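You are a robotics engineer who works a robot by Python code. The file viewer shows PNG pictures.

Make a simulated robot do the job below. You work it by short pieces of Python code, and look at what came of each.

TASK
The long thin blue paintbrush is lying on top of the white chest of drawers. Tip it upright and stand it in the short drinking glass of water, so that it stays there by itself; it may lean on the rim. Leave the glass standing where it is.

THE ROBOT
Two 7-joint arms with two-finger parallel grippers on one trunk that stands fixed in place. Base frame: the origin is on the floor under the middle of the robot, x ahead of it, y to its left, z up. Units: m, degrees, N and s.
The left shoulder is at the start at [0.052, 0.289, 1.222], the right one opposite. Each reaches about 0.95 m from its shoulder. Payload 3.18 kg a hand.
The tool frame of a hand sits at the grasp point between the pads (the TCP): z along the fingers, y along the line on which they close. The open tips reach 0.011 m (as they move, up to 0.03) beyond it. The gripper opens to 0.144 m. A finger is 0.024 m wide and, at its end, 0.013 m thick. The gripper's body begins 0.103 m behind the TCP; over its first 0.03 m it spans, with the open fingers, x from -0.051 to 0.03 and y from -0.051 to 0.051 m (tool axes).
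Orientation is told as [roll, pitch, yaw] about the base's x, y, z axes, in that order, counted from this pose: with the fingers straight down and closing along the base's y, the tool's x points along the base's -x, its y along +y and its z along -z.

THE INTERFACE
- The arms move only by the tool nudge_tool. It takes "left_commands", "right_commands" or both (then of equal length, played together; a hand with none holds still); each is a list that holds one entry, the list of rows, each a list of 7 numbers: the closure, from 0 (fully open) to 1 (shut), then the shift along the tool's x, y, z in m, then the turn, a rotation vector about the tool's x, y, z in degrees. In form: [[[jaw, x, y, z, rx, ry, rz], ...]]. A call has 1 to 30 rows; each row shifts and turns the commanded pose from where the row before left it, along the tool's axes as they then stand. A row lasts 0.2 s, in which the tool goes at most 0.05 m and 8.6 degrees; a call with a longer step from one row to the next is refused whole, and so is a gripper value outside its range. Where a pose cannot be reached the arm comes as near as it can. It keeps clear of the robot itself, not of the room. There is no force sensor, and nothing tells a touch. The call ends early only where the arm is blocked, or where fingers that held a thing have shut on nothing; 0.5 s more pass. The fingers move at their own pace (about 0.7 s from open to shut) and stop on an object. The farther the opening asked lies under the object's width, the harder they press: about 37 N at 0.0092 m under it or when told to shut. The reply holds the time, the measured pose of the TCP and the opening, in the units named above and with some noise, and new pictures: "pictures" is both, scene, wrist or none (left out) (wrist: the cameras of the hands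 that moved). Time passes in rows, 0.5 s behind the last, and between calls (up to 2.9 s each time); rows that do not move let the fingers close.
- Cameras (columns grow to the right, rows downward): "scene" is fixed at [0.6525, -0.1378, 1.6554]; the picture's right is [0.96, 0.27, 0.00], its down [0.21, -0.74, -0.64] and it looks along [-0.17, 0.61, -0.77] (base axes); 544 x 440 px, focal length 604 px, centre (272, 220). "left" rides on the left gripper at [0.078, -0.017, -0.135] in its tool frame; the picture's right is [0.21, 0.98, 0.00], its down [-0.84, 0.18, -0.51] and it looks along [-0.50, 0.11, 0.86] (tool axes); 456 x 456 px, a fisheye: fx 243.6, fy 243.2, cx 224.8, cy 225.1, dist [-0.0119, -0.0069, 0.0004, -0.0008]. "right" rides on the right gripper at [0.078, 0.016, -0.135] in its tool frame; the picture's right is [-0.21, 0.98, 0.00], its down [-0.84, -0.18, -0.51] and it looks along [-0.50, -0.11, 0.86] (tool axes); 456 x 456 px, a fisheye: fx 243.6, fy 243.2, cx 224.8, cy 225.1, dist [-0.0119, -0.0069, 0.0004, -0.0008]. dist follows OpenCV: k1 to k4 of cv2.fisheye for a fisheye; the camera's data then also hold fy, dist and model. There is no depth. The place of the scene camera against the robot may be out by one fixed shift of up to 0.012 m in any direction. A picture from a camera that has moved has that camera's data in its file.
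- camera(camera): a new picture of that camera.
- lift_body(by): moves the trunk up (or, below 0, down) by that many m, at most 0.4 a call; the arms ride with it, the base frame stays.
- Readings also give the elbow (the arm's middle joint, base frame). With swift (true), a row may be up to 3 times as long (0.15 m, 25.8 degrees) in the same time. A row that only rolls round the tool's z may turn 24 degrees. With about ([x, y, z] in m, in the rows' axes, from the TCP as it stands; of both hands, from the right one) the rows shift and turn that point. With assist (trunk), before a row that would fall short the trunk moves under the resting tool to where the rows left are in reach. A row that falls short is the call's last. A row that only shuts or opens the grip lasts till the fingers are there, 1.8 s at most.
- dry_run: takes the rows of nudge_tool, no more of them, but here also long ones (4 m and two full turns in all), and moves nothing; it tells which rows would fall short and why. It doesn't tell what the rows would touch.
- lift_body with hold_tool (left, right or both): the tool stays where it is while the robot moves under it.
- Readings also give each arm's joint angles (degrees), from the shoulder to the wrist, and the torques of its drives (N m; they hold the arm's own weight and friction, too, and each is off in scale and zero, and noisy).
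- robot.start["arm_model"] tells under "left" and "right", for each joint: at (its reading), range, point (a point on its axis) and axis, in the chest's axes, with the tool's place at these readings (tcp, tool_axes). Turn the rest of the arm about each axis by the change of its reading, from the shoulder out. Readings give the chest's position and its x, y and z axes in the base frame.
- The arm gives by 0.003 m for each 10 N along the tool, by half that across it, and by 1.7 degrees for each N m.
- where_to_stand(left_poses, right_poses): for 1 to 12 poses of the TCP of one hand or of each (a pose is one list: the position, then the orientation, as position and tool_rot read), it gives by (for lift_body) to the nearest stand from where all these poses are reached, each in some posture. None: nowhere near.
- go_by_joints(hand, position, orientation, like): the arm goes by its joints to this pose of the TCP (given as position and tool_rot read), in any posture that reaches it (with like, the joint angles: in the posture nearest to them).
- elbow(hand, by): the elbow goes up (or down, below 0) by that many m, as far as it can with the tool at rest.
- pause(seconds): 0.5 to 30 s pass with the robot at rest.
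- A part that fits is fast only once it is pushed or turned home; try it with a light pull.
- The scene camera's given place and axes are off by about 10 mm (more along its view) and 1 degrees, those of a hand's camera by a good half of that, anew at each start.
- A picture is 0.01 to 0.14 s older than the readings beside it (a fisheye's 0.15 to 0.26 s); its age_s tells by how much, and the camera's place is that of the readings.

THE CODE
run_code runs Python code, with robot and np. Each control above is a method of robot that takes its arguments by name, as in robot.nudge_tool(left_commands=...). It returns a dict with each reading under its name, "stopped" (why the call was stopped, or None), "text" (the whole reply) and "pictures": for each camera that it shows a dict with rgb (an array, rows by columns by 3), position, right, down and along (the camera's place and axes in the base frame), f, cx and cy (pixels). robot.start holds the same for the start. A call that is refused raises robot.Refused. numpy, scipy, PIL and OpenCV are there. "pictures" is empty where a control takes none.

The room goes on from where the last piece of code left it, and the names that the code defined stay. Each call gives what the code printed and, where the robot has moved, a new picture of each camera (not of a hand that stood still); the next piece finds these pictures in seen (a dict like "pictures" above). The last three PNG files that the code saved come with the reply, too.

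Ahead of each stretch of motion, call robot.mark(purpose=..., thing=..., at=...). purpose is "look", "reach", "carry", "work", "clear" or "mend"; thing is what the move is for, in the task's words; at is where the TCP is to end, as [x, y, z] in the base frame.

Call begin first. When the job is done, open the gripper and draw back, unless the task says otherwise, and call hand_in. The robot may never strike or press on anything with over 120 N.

Request:
begin()

```text
The code runs in /workdir/runs/start0.
time_s: 0.0
left_position: [0.3764, 0.5741, 1.1464]
left_tool_rot: [0.1, 0.0, 0.0]
left_opening: 0.144
left_joint angles: [101.3, -10.4, 71.8, 107.4, 24.0, 133.6, 29.6]
left_joint torques: [19.89, -1.27, -10.37, -1.1, 0.03, -0.09, 0.11]
left_elbow: [0.4057, 0.2495, 1.2993]
right_position: [0.4188, 0.0232, 1.1659]
right_tool_rot: [-0.1, 0.1, 0.0]
right_opening: 0.1435
right_joint angles: [114.7, 8.3, -85.8, 95.3, -104.5, 116.8, -130.1]
right_joint torques: [14.07, 2.7, 6.51, -5.86, 0.0, -0.05, 0.03]
right_elbow: [0.385, -0.3135, 1.3729]
trunk travel left (down, up): [-0.302, 0.068]
chest position: [0.0325, 0.0002, 1.222]
chest axes: [[0.9999, 0.0, -0.0107], [0.0, 1.0, 0.0], [0.0107, 0.0, 0.9999]]
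at 0 s; pictures: scene, right, left
```

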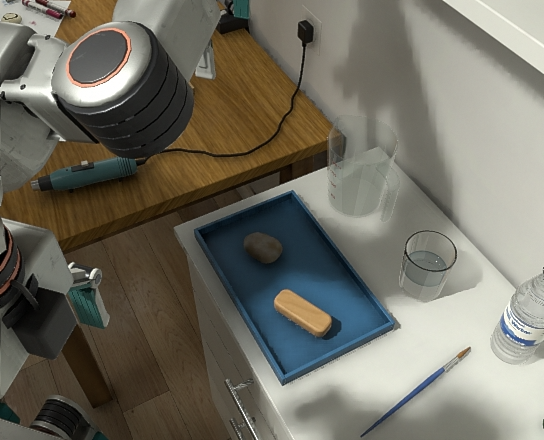

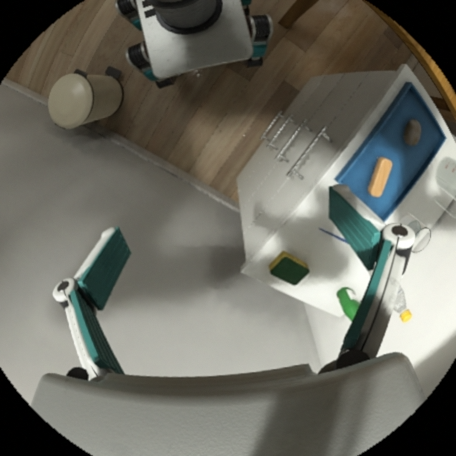

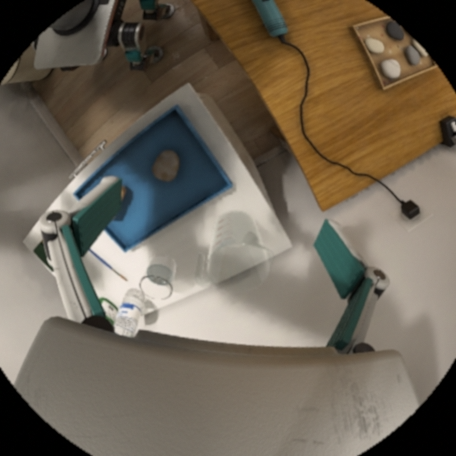

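```python
import cv2, json
from PIL import Image
s=robot.start
print(s.keys())
for k,v in s['pictures'].items():
    print(k,{a:(b if a!='rgb' else b.shape) for a,b in v.items()})
print(s['arm_model'])
def up(img,name,f=2.5,box=None):
    if box: img=img[box[1]:box[3],box[0]:box[2]]
    Image.fromarray(cv2.resize(img,None,fx=f,fy=f,interpolation=cv2.INTER_CUBIC)).save(name)
for k in s['pictures']: up(s['pictures'][k]['rgb'],k+'0.png',2.4)
P0=s['pictures']
```

```text
dict_keys(['stopped', 'text', 'time_s', 'left_position', 'left_tool_rot', 'left_opening', 'left_joint angles', 'left_joint torques', 'left_elbow', 'right_position', 'right_tool_rot', 'right_opening', 'right_joint angles', 'right_joint torques', 'right_elbow', 'trunk travel left (down, up)', 'chest position', 'chest axes', 'pictures', 'arm_model'])
scene {'position': array([ 0.6525, -0.1378,  1.6554]), 'right': array([0.9631, 0.2691, 0.    ]), 'down': array([ 0.2075, -0.7426, -0.6368]), 'along': array([-0.1714,  0.6133, -0.771 ]), 'f': 604.4, 'cx': 272.0, 'cy': 220.0, 'age_s': 0.041, 'rgb': (440, 544, 3)}
right {'position': array([0.3407, 0.038 , 1.299 ]), 'right': array([0.2082, 0.9781, 0.0017]), 'down': array([ 0.8433, -0.1805,  0.5062]), 'along': array([ 0.4953, -0.104 , -0.8624]), 'f': 243.6, 'cx': 224.8, 'cy': 225.1, 'fy': 243.2, 'dist': array([-0.0119, -0.0069,  0.0004, -0.0008]), 'model': 'fisheye', 'age_s': 0.171, 'rgb': (456, 456, 3)}
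left {'position': array([0.2977, 0.5582, 1.2822]), 'right': array([-0.2086,  0.978 ,  0.0018]), 'down': array([0.8422, 0.1787, 0.5086]), 'along': array([ 0.4972,  0.1076, -0.861 ]), 'f': 243.6, 'cx': 224.8, 'cy': 225.1, 'fy': 243.2, 'dist': array([-0.0119, -0.0069,  0.0004, -0.0008]), 'model': 'fisheye', 'age_s': 0.208, 'rgb': (456, 456, 3)}
{'left': {'at': [101.31, -10.41, 71.84, 107.41, 24.01, 133.63, 29.61], 'range': [[-66.0, 170.0], [-23.0, 147.0], [-147.0, 147.0], [2.0, 144.0], [-164.0, 164.0], [-164.0, 164.0], [-172.0, 172.0]], 'point': [[0.02, 0.2156, 0.0], [0.02, 0.2886, 0.0], [0.1253, 0.2689, 0.0211], [0.3744, 0.2521, 0.0808], [0.3842, 0.3571, 0.1184], [0.3416, 0.5732, 0.1791], [0.3422, 0.5733, 0.1241]], 'axis': [[0.0, -1.0, 0.0], [-0.1961, 0.0, 0.9806], [-0.9645, 0.1806, -0.1929], [-0.2415, -0.3066, 0.9207], [0.1863, -0.9458, -0.2661], [-0.4335, -0.7533, 0.4946], [-0.0112, -0.001, 0.9999]], 'slides': [False, False, False, False, False, False, False], 'tcp': [0.3444, 0.5735, -0.0718], 'tool_axes': [[-0.9999, 0.0, -0.0112], [0.0, 1.0, 0.001], [0.0112, 0.001, -0.9999]]}, 'right': {'at': [114.68, 8.33, -85.76, 95.35, -104.53, 116.81, -130.1], 'range': [[-66.0, 170.0], [-23.0, 147.0], [-147.0, 147.0], [2.0, 144.0], [-164.0, 164.0], [-164.0, 164.0], [-172.0, 172.0]], 'point': [[0.02, -0.2156, 0.0], [0.02, -0.2886, 0.0], [0.1182, -0.3044, 0.0451], [0.3504, -0.3105, 0.1544], [0.3804, -0.205, 0.1771], [0.3841, 0.0225, 0.1973], [0.3847, 0.0225, 0.1423]], 'axis': [[0.0, -1.0, 0.0], [0.4176, 0.0, -0.9086], [0.8991, -0.1449, 0.4132], [-0.4262, -0.0731, 0.9017], [0.0162, 0.9959, 0.0885], [-0.6575, 0.5579, -0.5064], [0.0097, 0.0003, -1.0]], 'slides': [False, False, False, False, False, False, False], 'tcp': [0.3866, 0.0226, -0.0537], 'tool_axes': [[-1.0, 0.0, -0.0097], [-0.0001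, 1.0, 0.0003], [0.0097, 0.0003, -1.0]]}}
at 0 s; pictures: scene0.png, right0.png, left0.png
```

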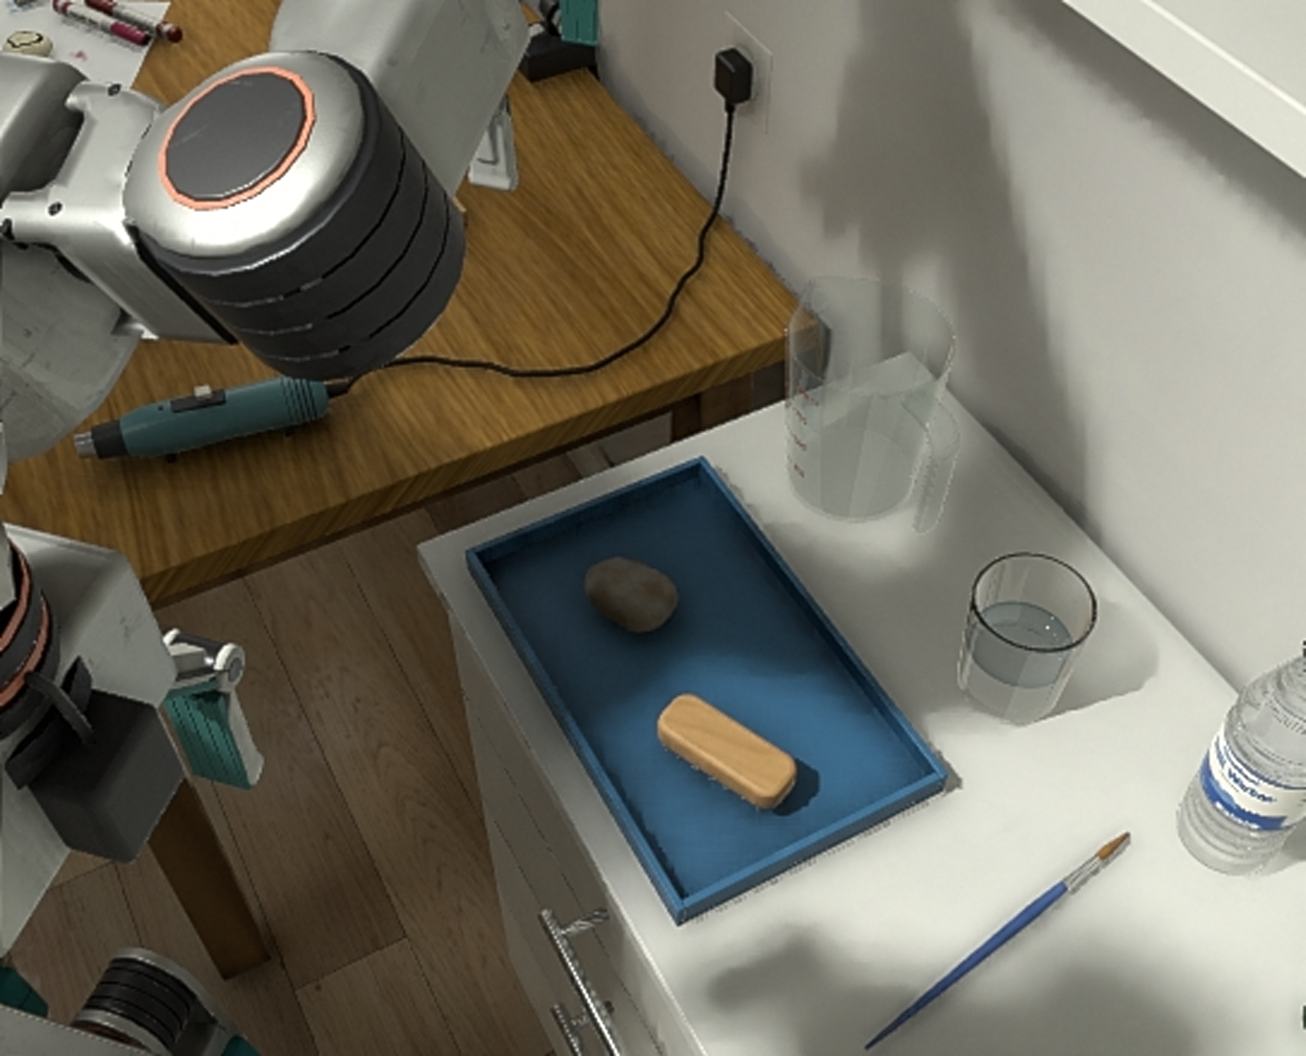

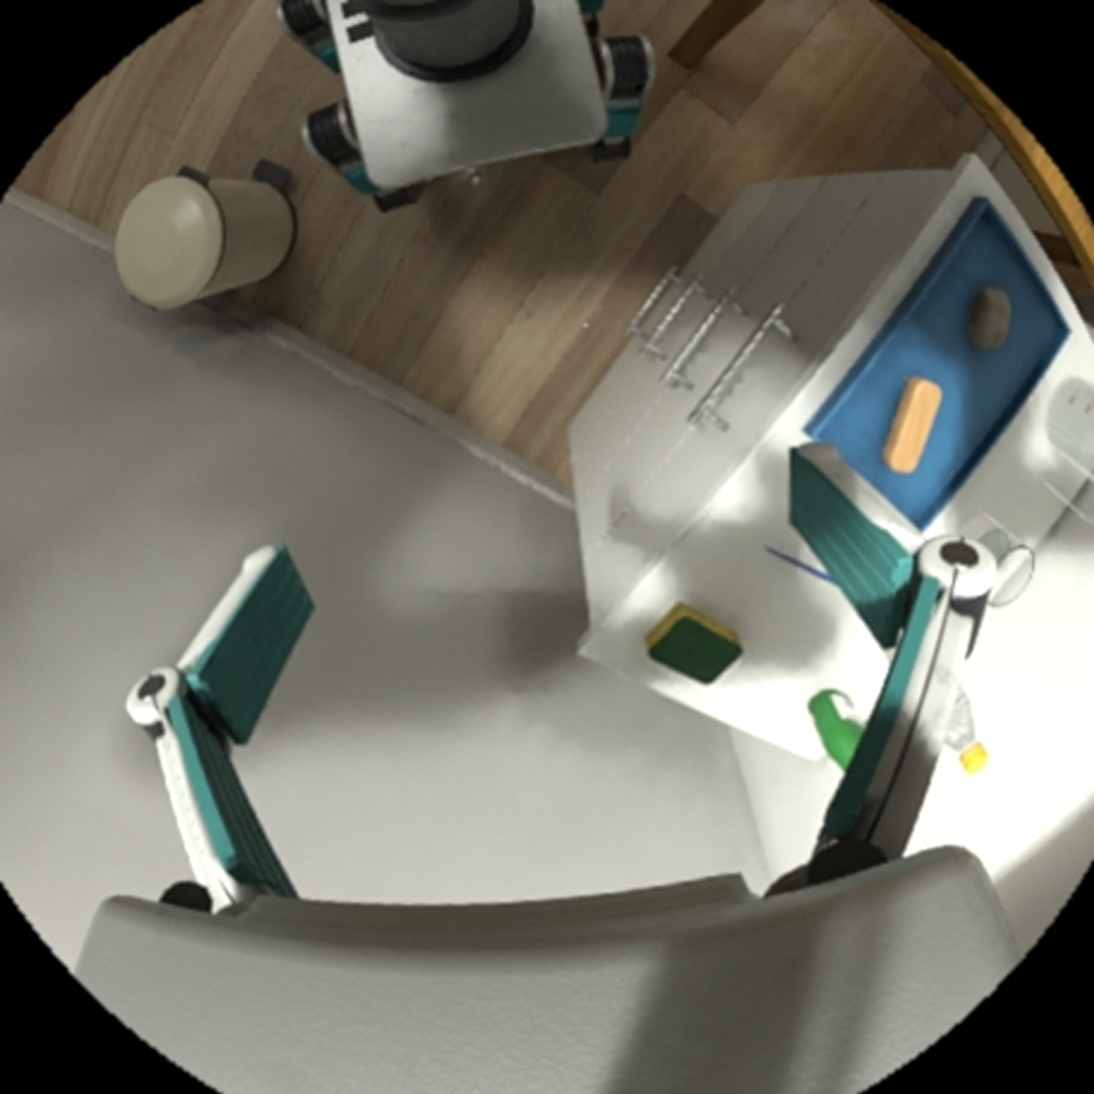

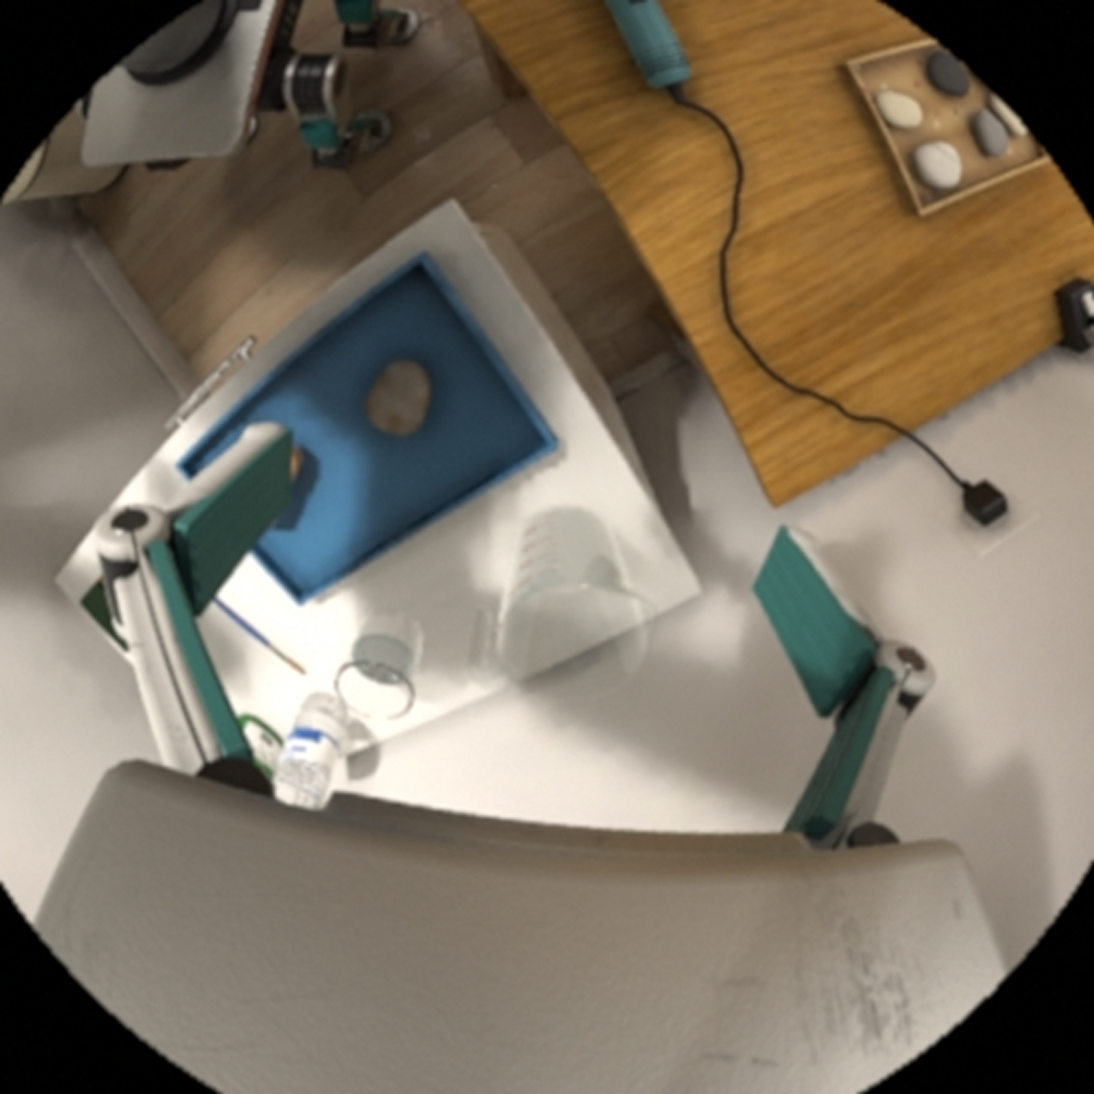

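```python
def ray(c,u,v):
    if c.get('model')=='fisheye':
        K=np.array([[c['f'],0,c['cx']],[0,c['fy'],c['cy']],[0,0,1]])
        xd=(u-c['cx'])/c['f']; yd=(v-c['cy'])/c['fy']; td=np.hypot(xd,yd); t=td; k=c['dist']
        for i in range(20):
            t=td/(1+k[0]*t**2+k[1]*t**4+k[2]*t**6+k[3]*t**8)
        d=np.array([np.sin(t)*xd/td,np.sin(t)*yd/td,np.cos(t)])
    else:
        d=np.array([(u-c['cx'])/c['f'],(v-c['cy'])/c['f'],1.]); d/=np.linalg.norm(d)
    w=d[0]*c['right']+d[1]*c['down']+d[2]*c['along']
    return np.array(c['position'],float),w/np.linalg.norm(w)
def proj(c,p):
    q=np.asarray(p,float)-c['position']; x,y,z=q@c['right'],q@c['down'],q@c['along']
    if c.get('model')=='fisheye':
        r=np.hypot(x,y); t=np.arctan2(r,z); k=c['dist']; td=t*(1+k[0]*t**2+k[1]*t**4+k[2]*t**6+k[3]*t**8)
        return np.array([c['cx']+c['f']*td*x/r,c['cy']+c['fy']*td*y/r])
    return np.array([c['cx']+c['f']*x/z,c['cy']+c['f']*y/z])
def tri(obs):
    A=np.zeros((3,3));b=np.zeros(3);R=[ray(c,u,v) for c,u,v in obs]
    for o,d in R:
        M=np.eye(3)-np.outer(d,d);A+=M;b+=M@o
    p=np.linalg.solve(A,b)
    return p,[round(float(np.linalg.norm(np.cross(p-o,d))),4) for o,d in R]
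def onz(c,u,v,z):
    o,d=ray(c,u,v); return o+d*(z-o[2])/d[2]
def zoom(img,name,box,f=6,step=10,gain=None):
    im=img[box[1]:box[3],box[0]:box[2]]
    if gain: im=np.clip((im.astype(float)-gain[0])*gain[1],0,255).astype(np.uint8)
    im=cv2.resize(im,None,fx=f,fy=f,interpolation=cv2.INTER_CUBIC).copy()
    for x in range((box[0]+step-1)//step*step,box[2],step):
        X=int((x-box[0]+.5)*f); cv2.line(im,(X,0),(X,8),(255,0,0),1); 
        if x%(2*step)==0: cv2.putText(im,str(x),(X-12,22),0,0.4,(255,0,0),1)
    for y in range((box[1]+step-1)//step*step,box[3],step):
        Y=int((y-box[1]+.5)*f); cv2.line(im,(0,Y),(8,Y),(255,0,0),1)
        if y%(2*step)==0: cv2.putText(im,str(y),(10,Y+4),0,0.4,(255,0,0),1)
    Image.fromarray(im).save(name)
def U(x,y,f=2.4,o=(0,0)): return ((x+.5)/f-.5+o[0],(y+.5)/f-.5+o[1])
S,R_,L=P0['scene'],P0['right'],P0['left']
np.set_printoptions(precision=4,suppress=True)
F={'chestFL':[(S,418,547),(R_,970,155),(L,452,199)],
'trayFL':[(S,467,552),(R_,981,196),(L,425,252)],
'trayBL':[(S,704,457),(R_,1071,329),(L,558,443)],
'trayFR':[(S,681,912),(R_,804,431),(L,177,465)],
'trayBR':[(S,947,775),(R_,923,533),(L,301,604)],
'tip':[(S,1130,834),(L,305,673)],
'butt':[(S,867,1048),(R_,766,548)],
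'stone':[(S,631,594),(R_,990,318),(L,399,397)],
'glassrim':[(S,1034,602),(R_,1010,575),(L,374,689)],
'chestBL':[(S,909,351),(L,702,592)],
'chestFR':[(R_,579,652),(L,54,580)],
'plug':[(S,734,72),(L,986,502)],
}
for k,v in F.items():
    print(k,*tri([(c,*U(x,y)) for c,x,y in v]))
zoom(S['rgb'],'a.png',(340,210,544,440),5)
zoom(L['rgb'],'b.png',(70,220,200,350),8)
zoom(R_['rgb'],'c.png',(300,190,456,340),7)
```

```text
chestFL [0.2866 0.4853 0.7916] [0.005, 0.0031, 0.0033]
trayFL [0.3322 0.4754 0.8123] [0.005, 0.0037, 0.0025]
trayBL [0.4743 0.6152 0.816 ] [0.0101, 0.0092, 0.0063]
trayFR [0.5595 0.2444 0.8098] [0.0048, 0.0054, 0.0026]
trayBR [0.7003 0.3886 0.8153] [0.0113, 0.0132, 0.0057]
tip [0.8291 0.3781 0.7933] [0.0042, 0.0042]
butt [0.6918 0.2056 0.7877] [0.0068, 0.0068]
stone [0.4592 0.4732 0.8133] [0.0074, 0.0068, 0.0046]
glassrim [0.7333 0.4867 0.8853] [0.0083, 0.0097, 0.0061]
chestBL [0.6169 0.8088 0.7797] [0.0026, 0.0026]
chestFR [ 0.7697 -0.009   0.8076] [0.0022, 0.0022]
plug [0.4009 1.036  0.8738] [0.0043, 0.0043]
at 0 s; pictures: a.png, b.png, c.png
```

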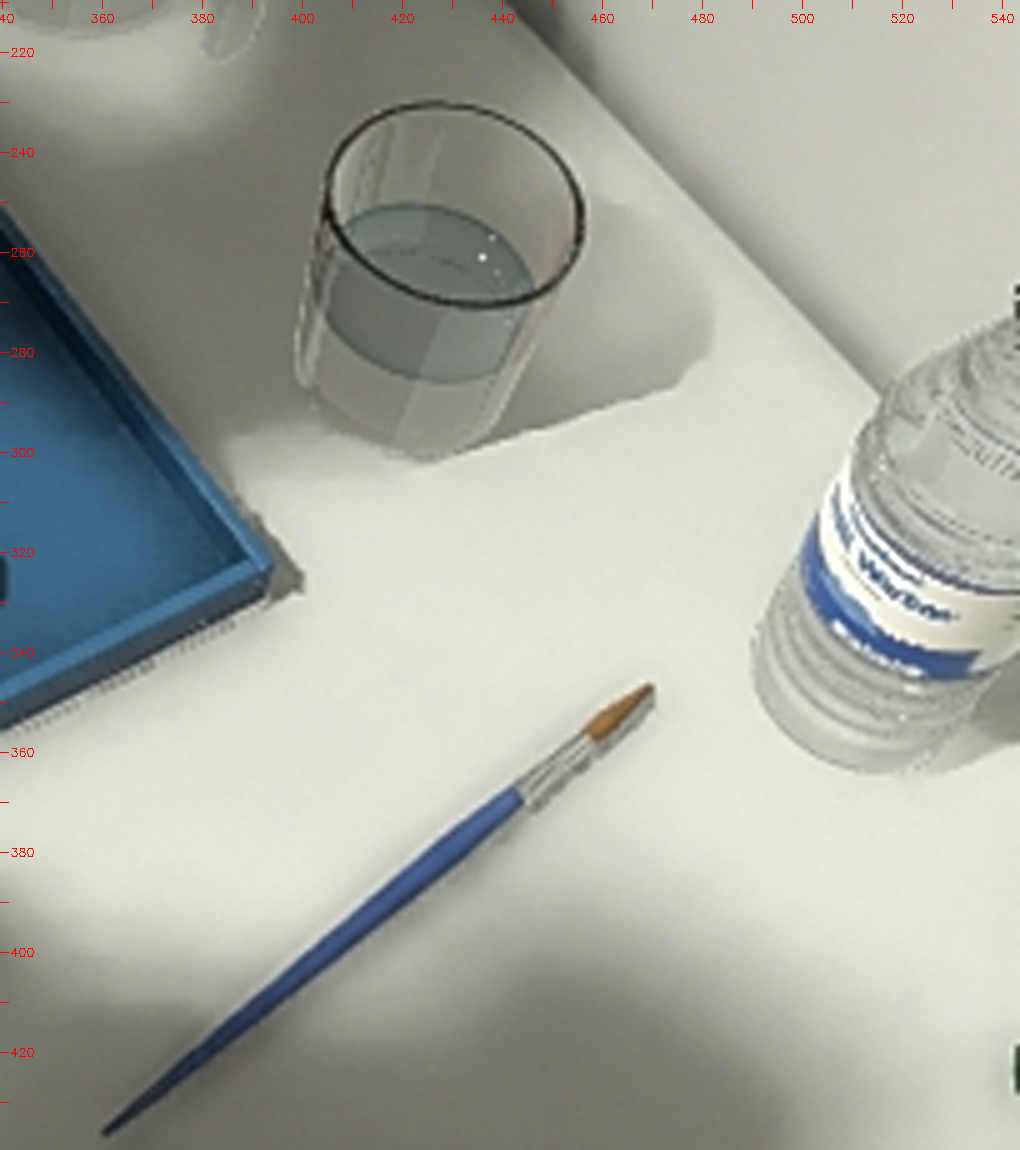

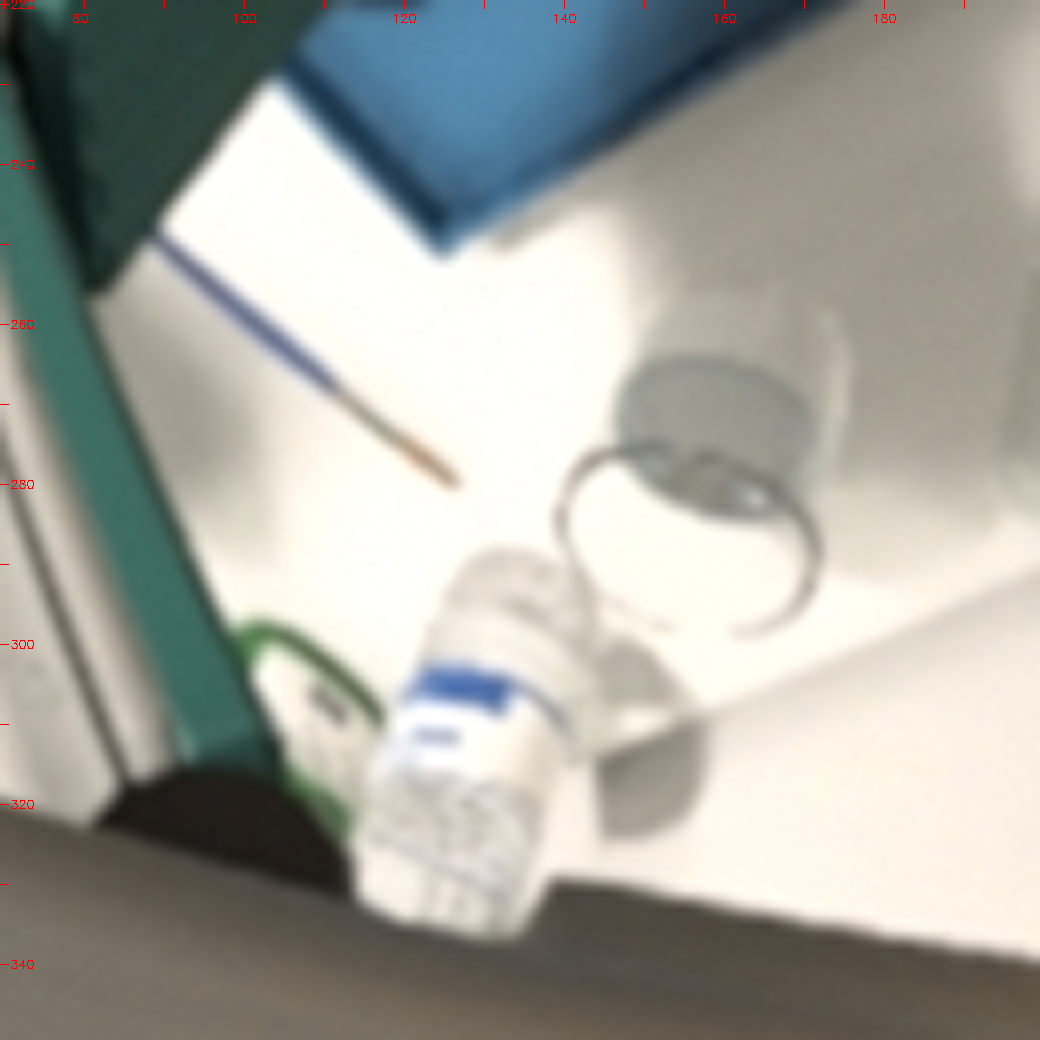

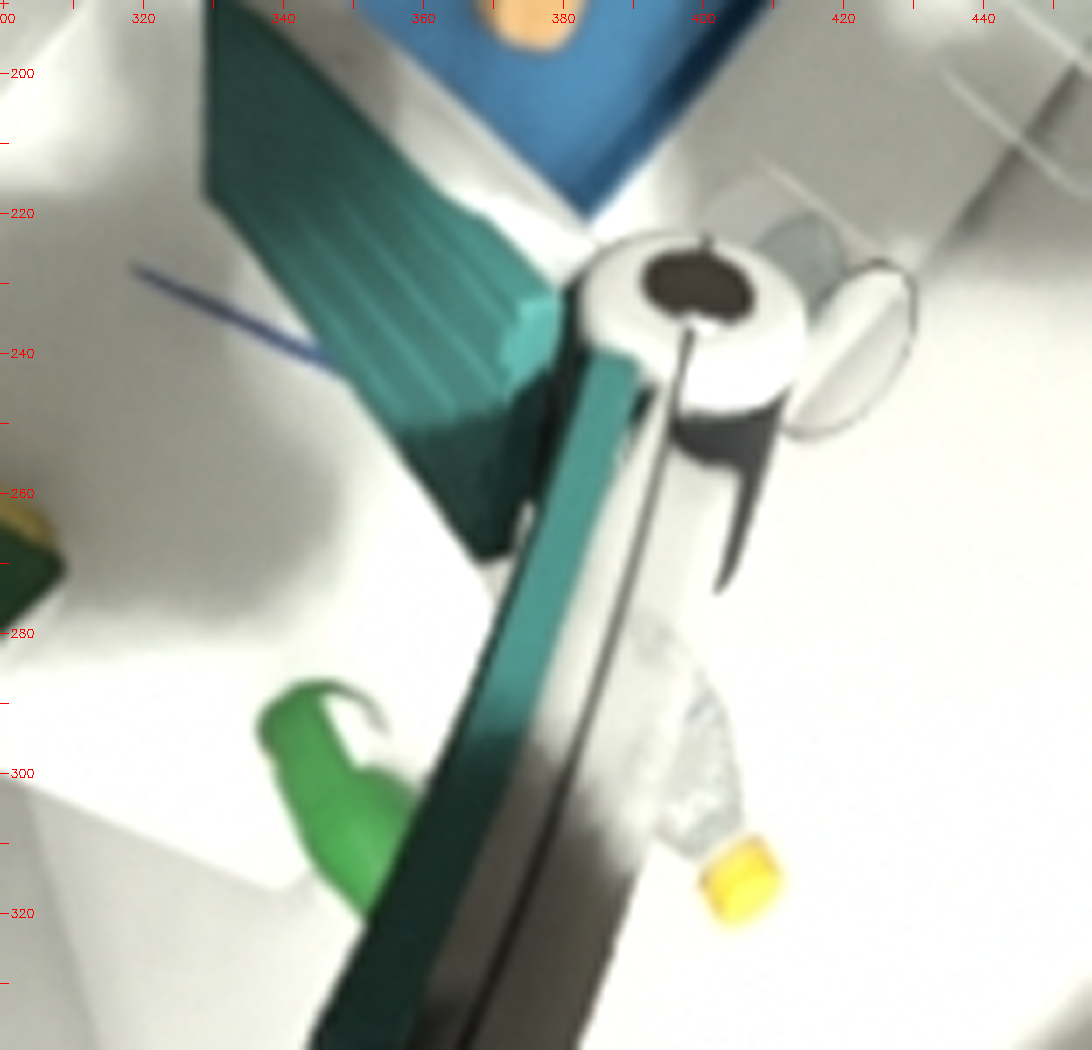

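```python
from scipy.spatial.transform import Rotation as Rot, Slerp
R0=np.diag([-1.,1,-1])
def Rof(rpy): return Rot.from_euler('xyz',rpy,degrees=True).as_matrix()@R0
def rpyof(R): return Rot.from_matrix(R@R0.T).as_euler('xyz',degrees=True)
def rows_from(p,R,poses):
    rows=[]
    for (j,q,Q) in poses:
        rows.append([float(j),*map(float,R.T@(q-p)),*map(float,Rot.from_matrix(R.T@Q).as_rotvec(degrees=True))]); p,R=q,Q
    return rows
p0=np.array(s['left_position']);Rl0=Rof(s['left_tool_rot'])
g=np.array([0.735,0.26,0.825]); gl=np.array([0.733,0.487,0.80])
for tilt in (15,25,35):
  for a in (130,150,170):
    Rg=Rof([0,-tilt,51]); tdir=Rg.T@np.array([np.cos(np.radians(51)),np.sin(np.radians(51)),0])
    R1=Rof([0,85-tilt,a]); R2=Rof([0,62-tilt,a])
    poses=[(0.7,g-0.12*Rg[:,2],Rg),(0.7,g,Rg),(1,g+[0,0,0.1],Rg),(1,gl+[0,0,0.13]-R1@tdir*0.15-R1[:,2]*.025,R1),(1,gl+[0,0,0.01]-R2@tdir*0.15-R2[:,2]*.025,R2)]
    try:
        r=robot.dry_run(left_commands=[rows_from(p0,Rl0,poses)])
        print(tilt,a,Rg[:,2],r['text'])
    except robot.Refused as e: print(tilt,a,e)
print(r.keys())
```

```text
15 130 [ 0.1629  0.2011 -0.9659] left hand would fall short: row 1, 2, 3, 4, 5 (row 1: the arm would meet the robot's body; short by 0.46 m and 46.0 degrees; another posture of the arm reaches the last pose; with assist the robot looks for a place from which the rows are in reach)
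15 150 [ 0.1629  0.2011 -0.9659] left hand would fall short: row 1, 2, 3, 4, 5 (row 1: the arm would meet the robot's body; short by 0.46 m and 46.0 degrees; another posture of the arm reaches the last pose; with assist the robot looks for a place from which the rows are in reach)
15 170 [ 0.1629  0.2011 -0.9659] left hand would fall short: row 1, 2, 3, 4, 5 (row 1: the arm would meet the robot's body; short by 0.46 m and 46.0 degrees; another posture of the arm reaches the last pose; with assist the robot looks for a place from which the rows are in reach)
25 130 [ 0.266   0.3284 -0.9063] left hand would fall short: row 1, 2, 3, 4, 5 (row 1: the arm would meet the robot's body; short by 0.465 m and 50.0 degrees; another posture of the arm reaches the last pose; with assist the robot looks for a place from which the rows are in reach)
25 150 [ 0.266   0.3284 -0.9063] left hand would fall short: row 1, 2, 3, 4, 5 (row 1: the arm would meet the robot's body; short by 0.465 m and 50.0 degrees; another posture of the arm reaches the last pose; with assist the robot looks for a place from which the rows are in reach)
25 170 [ 0.266   0.3284 -0.9063] left hand would fall short: row 1, 2, 3, 4, 5 (row 1: the arm would meet the robot's body; short by 0.465 m and 50.0 degrees; another posture of the arm reaches the last pose; with assist the robot looks for a place from which the rows are in reach)
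35 130 [ 0.361   0.4458 -0.8192] left hand would fall short: row 1, 2, 3, 4, 5 (row 1: the arm would meet the robot's body; short by 0.473 m and 54.0 degrees; another posture of the arm reaches the last pose; with assist the robot looks for a place from which the rows are in reach)
35 150 [ 0.361   0.4458 -0.8192] left hand would fall short: row 1, 2, 3, 4, 5 (row 1: the arm would meet the robot's body; short by 0.473 m and 54.0 degrees; another posture of the arm reaches the last pose; with assist the robot looks for a place from which the rows are in reach)
35 170 [ 0.361   0.4458 -0.8192] left hand would fall short: row 1, 2, 3, 4, 5 (row 1: the arm would meet the robot's body; short by 0.473 m and 54.0 degrees; another posture of the arm reaches the last pose; with assist the robot looks for a place from which the rows are in reach)
dict_keys(['stopped', 'text', 'left hand would fall short', 'pictures'])
at 0 s; pictures: scene
```

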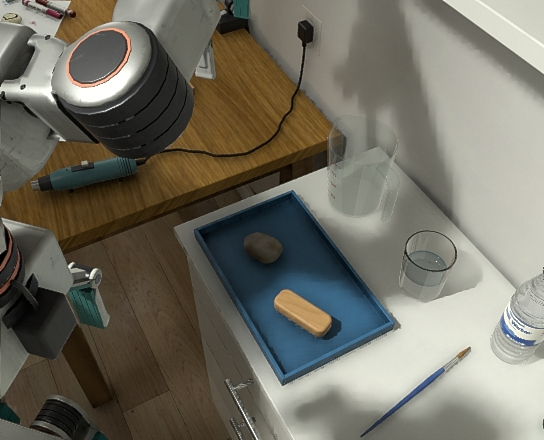

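```python
from scipy.optimize import least_squares
AM=s['arm_model']; CP=np.array(s['chest position']); CA=np.array(s['chest axes']).T
def fk(q,side='left',cp=None,ca=None):
    cp=CP if cp is None else cp; ca=CA if ca is None else ca
    m=AM[side]; R=np.eye(3); t=np.zeros(3); pts=[]; axs=[]
    for i in range(7):
        a=np.array(m['axis'][i]); a=a/np.linalg.norm(a); p=np.array(m['point'][i])
        pts.append(cp+ca@(R@p+t)); axs.append(ca@R@a)
        Q=cv2.Rodrigues(a*np.radians(q[i]-m['at'][i]))[0]
        t=t+R@(p-Q@p); R=R@Q
    return cp+ca@(R@np.array(m['tcp'])+t), ca@R@np.array(m['tool_axes']).T, np.array(pts),np.array(axs)
q0=np.array(s['left_joint angles']); print(fk(q0)[:3]); print(fk(s['right_joint angles'],'right')[2])
def ik(p,R,qi,side='left',w=1e-3,**kw):
    rg=np.array(AM[side]['range']); lo,hi=rg[:,0]+3,rg[:,1]-3
    def f(q):
        P,Q,_,_=fk(q,side,**kw)
        return np.r_[(P-p)*10,Rot.from_matrix(Q@R.T).as_rotvec()*2,w*np.radians(q-qi)]
    r=least_squares(f,np.clip(qi,lo+.01,hi-.01),bounds=(lo,hi),max_nfev=60)
    return r.x,np.linalg.norm(r.fun[:6])
rng=np.random.default_rng(0)
def allik(p,R,side='left',n=25):
    rg=np.array(AM[side]['range']); out=[]
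    for i in range(n):
        q,e=ik(p,R,rng.uniform(rg[:,0],rg[:,1]),side)
        if e<0.01: out.append(q)
    return sorted(out,key=lambda q:(q[5]>0,q[2]))
np.set_printoptions(precision=3,suppress=True,linewidth=150)
tilt=25;a=160
Rg=Rof([0,-tilt,51]); tdir=Rg.T@np.array([np.cos(np.radians(51)),np.sin(np.radians(51)),0]);R2=Rof([0,62-tilt,a])
for nm,p,R in (('grasp',g,Rg),('place',gl+[0,0,0.01]-R2@tdir*0.15-R2[:,2]*.025,R2)):
    print(nm,p,R[:,2])
    for q in allik(p,R): print(q.round(),fk(q)[2][3])
```

```text
(array([0.3759, 0.5739, 1.1467]), array([[-0.9999,  0.0003, -0.0002],
       [ 0.0003,  1.    ,  0.0019],
       [ 0.0002,  0.0019, -0.9999]]), array([[0.0525, 0.2158, 1.2218],
       [0.0525, 0.2888, 1.2218],
       [0.158 , 0.2691, 1.2417],
       [0.4077, 0.2524, 1.2987],
       [0.4179, 0.3573, 1.3363],
       [0.376 , 0.5734, 1.3976],
       [0.3759, 0.5735, 1.3426]]))
[[ 0.0525 -0.2154  1.2218]
 [ 0.0525 -0.2884  1.2218]
 [ 0.1512 -0.3041  1.2659]
 [ 0.3845 -0.3101  1.3727]
 [ 0.4148 -0.2046  1.3951]
 [ 0.4188  0.0229  1.4151]
 [ 0.4188  0.0229  1.3601]]
grasp [0.735 0.26  0.825] [ 0.266  0.328 -0.906]
[  86.   14. -115.   56.   98.  -81.  124.] [0.41  0.352 1.182]
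[  59.   12.  -53.   56.   60. -110.  118.] [0.371 0.338 1.051]
[  53.    5.  -35.   56.   44. -114.  111.] [0.357 0.305 1.021]
[  53.    5.  -33.   56.   42. -114.  110.] [0.356 0.301 1.019]
[  81.   16. -103.   56. -141.   88. -107.] [0.405 0.361 1.156]
[  81.   16. -102.   56. -142.   89. -107.] [0.404 0.361 1.153]
[  57.   10.  -47.   56.  161.  112. -137.] [0.366 0.328 1.039]
[  49.   -4.  -14.   56.  128.  113. -155.] [0.344 0.255 1.004]
[  49.  -17.   12.   56.  108.  104. -163.] [0.334 0.189 1.011]
place [0.785 0.468 0.962] [ 0.566 -0.206 -0.799]
[ 106.   44. -133.   60.  142.  -38.  166.] [0.324 0.527 1.273]
[ 104.   46. -129.   60.  137.  -40.  169.] [0.322 0.532 1.265]
[ 104.   46. -129.   60.  137.  -40.  169.] [0.322 0.532 1.265]
[ 104.   46. -129.   60.  137.  -40.  169.] [0.322 0.532 1.265]
[  58.    9.   28.   60.   43. -109.  169.] [0.368 0.36  1.051]
[  63.    2.   44.   60.   26. -109.  159.] [0.385 0.321 1.074]
[  93.   49. -106.   60.  -85.   49.  -28.] [0.312 0.545 1.225]
[  78.   50.  -77.   60. -107.   62.  -29.] [0.307 0.546 1.174]
[  74.   49.  -69.   60. -113.   65.  -31.] [0.307 0.544 1.16 ]
[  66.   46.  -51.   60. -127.   74.  -35.] [0.308 0.532 1.127]
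[  56.   36.  -22.   60. -152.   89.  -47.] [0.319 0.491 1.074]
[  56.   34.  -20.   60. -155.   90.  -48.] [0.32  0.486 1.071]
[ 63.   2.  44.  60. 137. 109. -90.] [0.385 0.322 1.074]
[ 103.   -1.  128.   60.   80.   68. -106.] [0.412 0.305 1.284]
[ 110.    5.  144.   60.   68.   56. -103.] [0.402 0.34  1.316]
at 0 s; pictures: none, as the robot has not moved
```

```python
Zf=np.diag([-1.,-1,1])
def RB(pitch,a): return Rof([0,pitch,a])@Zf
tw=np.array([np.cos(np.radians(51)),np.sin(np.radians(51)),0])
for tilt in (20,30):
  Rg=RB(-tilt,51); tdir=Rg.T@tw
  for via in (None,[0.58,0.52,1.08],[0.5,0.5,1.02]):
    a=175
    R1=RB(82-tilt,a); R2=RB(60-tilt,a)
    poses=[(0.7,g-0.12*Rg[:,2],Rg),(0.7,g,Rg),(1,g+[0,0,0.1],Rg),(1,gl+[0,0,0.12]-R1@tdir*0.15-R1[:,2]*.025,R1),(1,gl+[0,0,0.01]-R2@tdir*0.15-R2[:,2]*.025,R2)]
    if via: poses=[(0.3,np.array(via),Slerp([0,1],Rot.from_matrix([Rl0,Rg]))(0.45).as_matrix())]+poses
    try:
        r=robot.dry_run(left_commands=[rows_from(p0,Rl0,poses)])
        print(tilt,via,r['text'])
    except robot.Refused as e: print(tilt,a,e)
  for (j,p,R) in poses[1:]:
    print(p,R[:,2])
    for q in allik(p,R,n=16):
        if q[5]>0 and abs(q[2])<80: print('   ',q.round(),fk(q)[2][3])
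```

```text
20 None left hand would fall short: row 1, 2, 3, 4, 5 (row 1: the arm would meet the robot's body; short by 0.469 m and 117.0 degrees; another posture of the arm reaches the last pose; with assist the robot looks for a place from which the rows are in reach)
20 [0.58, 0.52, 1.08] left hand would fall short: row 1, 2, 3, 4, 5, 6 (row 1: the arm would meet the robot's body; short by 0.078 m and 21.0 degrees; another posture of the arm reaches the last pose; with assist the robot looks for a place from which the rows are in reach)
20 [0.5, 0.5, 1.02] left hand would fall short: row 1, 2, 3, 4, 5, 6 (row 1: the arm would meet the robot's body; short by 0.128 m and 39.0 degrees; another posture of the arm reaches the last pose; with assist the robot looks for a place from which the rows are in reach)
[0.709 0.228 0.938] [ 0.215  0.266 -0.94 ]
    [ 66.  13. -50.  67. 161. 136.  33.] [0.387 0.348 1.089]
    [ 53. -18.   6.  67.  96. 135.  -4.] [0.348 0.181 1.036]
    [ 54. -20.  10.  67.  93. 132.  -4.] [0.346 0.169 1.039]
    [ 54. -20.  10.  67.  93. 132.  -4.] [0.346 0.169 1.039]
[0.735 0.26  0.825] [ 0.215  0.266 -0.94 ]
    [  72.   16.  -79.   52. -158.   99.   59.] [0.393 0.362 1.111]
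    [ 54.   3. -26.  52. 146. 115.  30.] [0.36  0.292 1.025]
    [ 53. -20.  24.  52. 102. 102.  13.] [0.345 0.177 1.034]
[0.735 0.26  0.925] [ 0.215  0.266 -0.94 ]
    [  79.   19.  -77.   60. -161.  112.   52.] [0.4   0.38  1.156]
    [ 58. -20.  20.  60.  95. 120.   0.] [0.359 0.174 1.06 ]
    [ 58. -20.  20.  60.  95. 120.   0.] [0.359 0.174 1.06 ]
[0.732 0.487 1.08 ] [ 0.88  -0.077 -0.469]
    [-39. 144.  -2.  98. 133.  22.  -3.] [0.264 0.504 1.428]
    [ 54.  -8.  46.  98. 149. 109.  96.] [0.358 0.262 1.023]
[0.792 0.482 0.959] [ 0.64  -0.056 -0.766]
    [  60.   45.  -45.   67. -143.   72.  167.] [0.299 0.531 1.103]
    [  53.   38.  -27.   67. -157.   81.  157.] [0.305 0.502 1.066]
    [ 51.  12.  18.  67. 161.  99. 124.] [0.345 0.375 1.02 ]
30 None left hand would fall short: row 1, 2, 3, 4, 5 (row 1: the arm would meet the robot's body; short by 0.485 m and 119.0 degrees; another posture of the arm reaches the last pose; with assist the robot looks for a place from which the rows are in reach)
30 [0.58, 0.52, 1.08] left hand would fall short: row 1, 2, 3, 4, 5, 6 (row 1: the arm would meet the robot's body; short by 0.11 m and 29.0 degrees; another posture of the arm reaches the last pose; with assist the robot looks for a place from which the rows are in reach)
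30 [0.5, 0.5, 1.02] left hand would fall short: row 1, 2, 3, 4, 5, 6 (row 1: the arm would meet the robot's body; short by 0.128 m and 40.0 degrees; another posture of the arm reaches the last pose; with assist the robot looks for a place from which the rows are in reach)
[0.697 0.213 0.929] [ 0.315  0.389 -0.866]
    [ 64.  13. -57.  74. 153. 138.  38.] [0.382 0.346 1.075]
[0.735 0.26  0.825] [ 0.315  0.389 -0.866]
    [ 57.  11. -53.  58. 161. 111.  48.] [0.366 0.334 1.039]
    [ 47.  -3. -19.  58. 128. 112.  29.] [0.337 0.26  0.994]
    [ 46. -19.  13.  58. 103.  99.  20.] [0.321 0.174 1.002]
    [ 46. -20.  14.  58. 103.  98.  20.] [0.321 0.171 1.004]
[0.735 0.26  0.925] [ 0.315  0.389 -0.866]
    [ 60.  10. -42.  66. 144. 131.  29.] [0.376 0.329 1.056]
    [ 51. -20.  10.  66.  96. 115.   6.] [0.339 0.17  1.028]
[0.734 0.487 1.084] [ 0.785 -0.069 -0.616]
    [  80.   67.  -74.   92. -129.   56. -169.] [0.22  0.613 1.201]
    [  80.   67.  -74.   92. -129.   56. -169.] [0.22  0.613 1.201]
    [  80.   67.  -74.   92. -129.   56. -169.] [0.22  0.613 1.201]
    [  48.   52.  -23.   92. -151.   81.  169.] [0.243 0.57  1.087]
    [  46.   49.  -18.   92. -155.   84.  165.] [0.249 0.558 1.072]
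    [  46.   49.  -17.   92. -155.   85.  165.] [0.25  0.556 1.07 ]
    [-38. 143.   3.  92. 156.   0. -16.] [0.258 0.509 1.428]
    [ -38.  142.    4.   92. -161.    0.  -60.] [0.258 0.51  1.428]
    [ 49.  11.  24.  92. 156. 116. 116.] [0.335 0.368 1.005]
    [ 66. -11.  53.  92. 127. 116.  86.] [0.388 0.242 1.086]
[0.795 0.482 0.962] [ 0.498 -0.044 -0.866]
    [  73.   41.  -60.   54. -135.   79.  161.] [0.335 0.51  1.15 ]
    [ 60.  16.   9.  54. 159. 105. 126.] [0.367 0.393 1.068]
    [ 60.  15.  11.  54. 156. 105. 125.] [0.369 0.387 1.069]
    [ 73.  -4.  60.  54. 114.  97. 104.] [0.406 0.289 1.128]
    [ 76.  -6.  67.  54. 109.  94. 102.] [0.409 0.281 1.144]
at 0 s; pictures: scene
```

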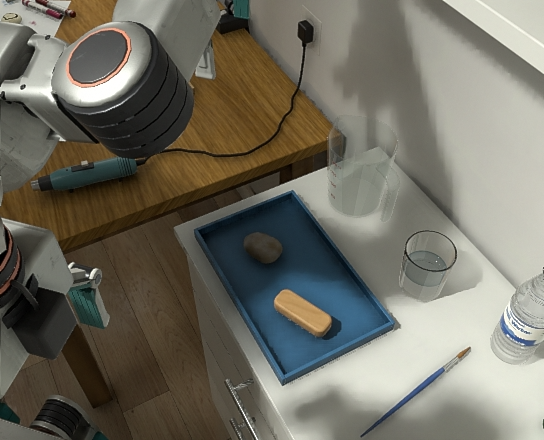

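```python
nW=np.array([0.714,0.70,0])
print('jug base',onz(S,*U(850,470),0.795),onz(L,*U(570,540),0.795),'rim',tri([(S,*U(870,335)),(L,*U(572,640))]))
print('bottle base',onz(S,511,345,0.795),'cap',onz(R_,405,315,1.0))
def shelfclr(p): return ((1.14+0.78*(1.03-p@nW))-p[2])*0.788
tilt=22
Rg=RB(-tilt,51); tdir=Rg.T@tw
pre=g-0.13*Rg[:,2]
for q3 in (-40,-25,-10):
    qg,e=ik(pre,Rg,np.array([55,3,q3,67,135-(q3+25),138,20.]),w=0.01); print(qg,e,fk(qg)[2][3])
qg,e=ik(pre,Rg,np.array([55,3,-25,67,130,138,20.]),w=0.01)
for t in np.linspace(0,1,11):
    P,Q,pts,_=fk(q0+(qg-q0)*t); print(round(t,1),P,Q[:,2],'elbow',pts[3],'wrist',pts[5],round(shelfclr(pts[5]),3))
for a in (180,195,210):
    R1=RB(84-tilt,a); R2=RB(62-tilt,a); q=qg
    for p,R in [(g,Rg),(gl+[0,0,0.12]-R1@tdir*0.15-R1[:,2]*.025,R1),(gl+[0,0,0.01]-R2@tdir*0.15-R2[:,2]*.025,R2)]:
        q,e=ik(p,R,np.r_[50,10,-5,q[3],130,q[5],q[6]],w=0.01); pts=fk(q)[2]; print(a,q.round(),round(e,3),pts[3],pts[5],round(shelfclr(pts[5]),3))
    print(np.degrees(Rot.from_matrix(Rg.T@R1).magnitude()))
```

```text
jug base [0.596 0.647 0.795] [0.572 0.647 0.795] rim (array([0.591, 0.65 , 0.93 ]), [0.0062, 0.0062])
bottle base [0.893 0.402 0.795] cap [0.89  0.419 1.   ]
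[ 61.832   9.474 -42.548  69.691 144.369 144.024  23.173] 1.4274666673154355e-05 [0.381 0.328 1.068]
[ 58.682   5.549 -34.502  69.69  132.239 147.439  14.89 ] 2.6060449914920588e-05 [0.375 0.306 1.051]
[ 55.454  -0.173 -24.344  69.689 118.294 149.067   5.914] 4.193480545253832e-05 [0.366 0.275 1.036]
0.0 [0.376 0.574 1.147] [-0.     0.002 -1.   ] elbow [0.408 0.252 1.299] wrist [0.376 0.573 1.398] 0.018
0.1 [0.423 0.607 1.192] [ 0.124  0.202 -0.971] elbow [0.412 0.26  1.277] wrist [0.392 0.557 1.436] -0.011
0.2 [0.475 0.62  1.241] [ 0.238  0.366 -0.9  ] elbow [0.416 0.266 1.254] wrist [0.415 0.528 1.467] -0.034
0.3 [0.532 0.609 1.284] [ 0.346  0.475 -0.809] elbow [0.417 0.272 1.231] wrist [0.446 0.49  1.487] -0.047
0.4 [0.593 0.575 1.311] [ 0.444  0.525 -0.726] elbow [0.417 0.277 1.207] wrist [0.481 0.443 1.493] -0.047
0.5 [0.651 0.521 1.314] [ 0.524  0.52  -0.675] elbow [0.416 0.281 1.182] wrist [0.52  0.391 1.483] -0.034
0.6 [0.703 0.455 1.288] [ 0.572  0.476 -0.667] elbow [0.412 0.285 1.156] wrist [0.559 0.336 1.455] -0.005
0.7 [0.739 0.385 1.232] [ 0.576  0.413 -0.706] elbow [0.406 0.289 1.129] wrist [0.594 0.281 1.409] 0.039
0.8 [0.753 0.318 1.151] [ 0.522  0.351 -0.777] elbow [0.398 0.293 1.102] wrist [0.622 0.23  1.346] 0.099
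0.9 [0.743 0.262 1.052] [ 0.407  0.307 -0.86 ] elbow [0.387 0.297 1.075] wrist [0.64  0.185 1.268] 0.172
1.0 [0.704 0.222 0.946] [ 0.236  0.291 -0.927] elbow [0.374 0.301 1.048] wrist [0.645 0.149 1.178] 0.256
180 [ 50.  -4. -13.  54. 130. 114.  24.] 0.0 [0.349 0.257 1.011] [0.676 0.187 1.058] 0.321
180 [ 57. -14.  51. 101. 143. 105.  95.] 0.0 [0.362 0.226 1.039] [0.505 0.487 1.199] 0.156
180 [ 53.   5.  27.  70. 148. 100. 122.] 0.0 [0.355 0.336 1.022] [0.626 0.487 1.154] 0.138
142.68236347392053
195 [ 50.  -4. -13.  54. 130. 114.  24.] 0.0 [0.349 0.257 1.011] [0.676 0.187 1.058] 0.321
195 [ 53. -19.  44. 104. 137.  89. 116.] 0.0 [0.345 0.192 1.026] [0.513 0.428 1.199] 0.178
195 [ 51.   6.  21.  71. 143.  96. 142.] 0.0 [0.349 0.336 1.013] [0.63  0.459 1.154] 0.148
153.44772831344977
210 [ 50.  -4. -13.  54. 130. 114.  24.] 0.0 [0.349 0.257 1.011] [0.676 0.187 1.058] 0.321
210 [ 48. -18.  32. 102. 125.  82. 144.] 0.0 [0.329 0.193 1.003] [0.536 0.373 1.199] 0.191
210 [ 50.   8.  13.  70. 136.  97. 162.] 0.0 [0.347 0.345 1.013] [0.64  0.434 1.154] 0.155
164.43333125663196
at 0 s; pictures: none, as the robot has not moved
```

```python
import time
def sl(A,B,t): return Slerp([0,1],Rot.from_matrix([A,B]))(t).as_matrix()
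def dry(poses,p=None,R=None,right=None):
    kw={}
    if right is not None: kw['right_commands']=[right]
    try:
        r=robot.dry_run(left_commands=[rows_from(p0 if p is None else p,Rl0 if R is None else R,poses)],**kw)
        return r['text']
    except robot.Refused as e: return 'REF '+str(e)
t0=time.time()
N=20
line=[(0.5,p0+(pre-p0)*t,sl(Rl0,Rg,t)) for t in np.arange(1,N+1)/N]
print('line',dry(line))
print('line+right away',dry(line,right=[[0,0,-0.04 if i<7 else 0,0,0,0,0] for i in range(N)]))
for c in ([0.38,0.57,0.9],[0.5,0.6,0.95],[0.45,0.45,0.9],[0.65,0.55,1.05],[0.55,0.5,0.9]):
    c=np.array(c)
    print(c,dry([(0.5,(1-t)**2*p0+2*t*(1-t)*c+t*t*pre,sl(Rl0,Rg,t)) for t in np.arange(1,N+1)/N]))
print(time.time()-t0)
```

```text
line left hand would fall short: row 2, 3, 4, 5, 6, 7, 8, 9, 10, 11, 13, 14 (row 2: the arm would meet the robot's body; short by 0.009 m and 2.0 degrees; another posture of the arm reaches the last pose; with assist the robot looks for a place from which the rows are in reach)
line+right away left hand would fall short: row 2, 3, 4, 5, 6, 7, 8, 9, 10, 11, 13, 14 (row 2: the arm would meet the robot's body; short by 0.009 m and 2.0 degrees; another posture of the arm reaches the last pose; with assist the robot looks for a place from which the rows are in reach)
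[0.38 0.57 0.9 ] left hand would fall short: row 4, 5, 6, 7, 8, 9, 10, 11, 12, 13 (row 4: the arm would meet the robot's body; short by 0.018 m and 6.0 degrees; another posture of the arm reaches the last pose; with assist the robot looks for a place from which the rows are in reach)
[0.5  0.6  0.95] left hand would fall short: row 4, 5, 6, 7, 8, 9, 11, 12, 13, 14 (row 4: the arm would meet the robot's body; short by 0.009 m and 3.0 degrees; another posture of the arm reaches the last pose; with assist the robot looks for a place from which the rows are in reach)
[0.45 0.45 0.9 ] left hand would fall short: row 3, 4, 5, 6, 7, 8, 9, 10, 11, 12, 13 (row 3: the arm would meet the robot's body; short by 0.017 m and 4.0 degrees; another posture of the arm reaches the last pose; with assist the robot looks for a place from which the rows are in reach)
[0.65 0.55 1.05] left hand would fall short: row 5, 6, 7, 8, 9, 10, 11, 12, 13, 14, 15, 16 (row 5: the arm would meet the robot's body; short by 0.007 m and 2.0 degrees; another posture of the arm reaches the last pose; with assist the robot looks for a place from which the rows are in reach)
[0.55 0.5  0.9 ] left hand would fall short: row 3, 4, 5, 6, 7, 8, 9, 10, 11, 12, 13, 14 (row 3: the arm would meet the robot's body; short by 0.007 m and 2.0 degrees; another posture of the arm reaches the last pose; with assist the robot looks for a place from which the rows are in reach)
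6.482997179031372
at 0 s; pictures: scene
```

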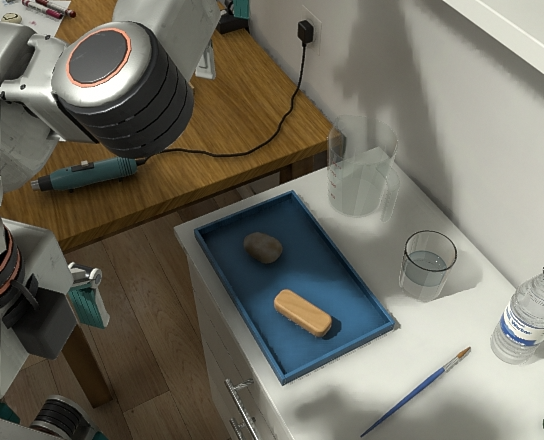

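```python
def track(q,poses,it=3):
    q=np.array(q,float); out=[]
    for (j,p,R) in poses:
        for k in range(it):
            P,Q,pts,ax=fk(q)
            J=np.vstack([np.cross(ax,P-pts).T,ax.T*0.3]); e=np.r_[p-P,0.3*cv2.Rodrigues(R@Q.T)[0].ravel()]
            q=q+np.degrees(J.T@np.linalg.solve(J@J.T+1e-5*np.eye(6),e))
        out.append(q.copy())
    return np.array(out)
print(track(q0,line).round()[:12])
for c in ([0.38,0.57,0.9],[0.5,0.6,0.95],[0.65,0.55,1.05]):
    c=np.array(c)
    Q=track(q0,[(0.5,(1-t)**2*p0+2*t*(1-t)*c+t*t*pre,sl(Rl0,Rg,t)) for t in np.arange(1,N+1)/N])
    for q in Q[:6]: print(q.round(1),fk(q)[2][3])
    print()
```

```text
[[ 99. -14.  72. 108.  26. 132.  28.]
 [ 97. -18.  72. 109.  29. 131.  26.]
 [ 95. -21.  72. 109.  31. 130.  24.]
 [ 94. -25.  72. 109.  33. 128.  22.]
 [ 92. -28.  71. 108.  36. 127.  21.]
 [ 90. -31.  70. 108.  38. 125.  19.]
 [ 88. -33.  70. 107.  41. 124.  18.]
 [ 86. -36.  69. 105.  43. 122.  17.]
 [ 84. -38.  68. 104.  46. 120.  16.]
 [ 82. -40.  67. 102.  48. 118.  15.]
 [ 80. -41.  67. 100.  51. 116.  14.]
 [ 79. -43.  66.  98.  53. 114.  13.]]
[ 98.1 -11.7  72.5 109.5  28.7 130.5  25.4] [0.411 0.244 1.278]
[ 95.1 -13.3  73.2 111.5  33.2 127.7  21.4] [0.412 0.235 1.259]
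[ 92.2 -15.2  73.9 113.2  37.5 125.1  17.6] [0.411 0.223 1.241]
[ 89.4 -17.3  74.3 114.6  41.6 122.7  14.2] [0.409 0.209 1.223]
[ 86.7 -19.7  74.6 115.7  45.6 120.5  11.1] [0.405 0.194 1.206]
[ 84.1 -22.3  74.6 116.5  49.3 118.4   8.3] [0.399 0.178 1.19 ]

[ 98.4 -11.2  72.4 107.   28.4 131.5  26.7] [0.411 0.247 1.28 ]
[ 95.6 -12.3  72.9 106.8  32.5 129.5  23.9] [0.412 0.24  1.263]
[ 93.  -13.7  73.2 106.5  36.4 127.4  21.2] [0.413 0.232 1.246]
[ 90.5 -15.3  73.3 106.1  40.2 125.4  18.7] [0.412 0.222 1.23 ]
[ 88.1 -17.1  73.2 105.8  43.7 123.4  16.4] [0.409 0.211 1.215]
[ 85.8 -19.   73.  105.4  47.1 121.4  14.2] [0.406 0.198 1.201]

[ 99.1 -11.8  72.2 104.6  27.1 133.   28.4] [0.409 0.243 1.285]
[ 97.1 -13.2  72.2 102.   30.1 132.1  27.2] [0.41  0.235 1.272]
[ 95.2 -14.5  72.1  99.5  33.1 131.   26. ] [0.41  0.226 1.26 ]
[ 93.3 -15.9  71.8  97.1  36.1 129.7  24.7] [0.41  0.218 1.248]
[ 91.5 -17.3  71.4  94.9  39.  128.3  23.4] [0.409 0.209 1.237]
[ 89.8 -18.7  70.8  92.8  41.9 126.7  22.1] [0.407 0.2   1.227]
at 0 s; pictures: none, as the robot has not moved
```

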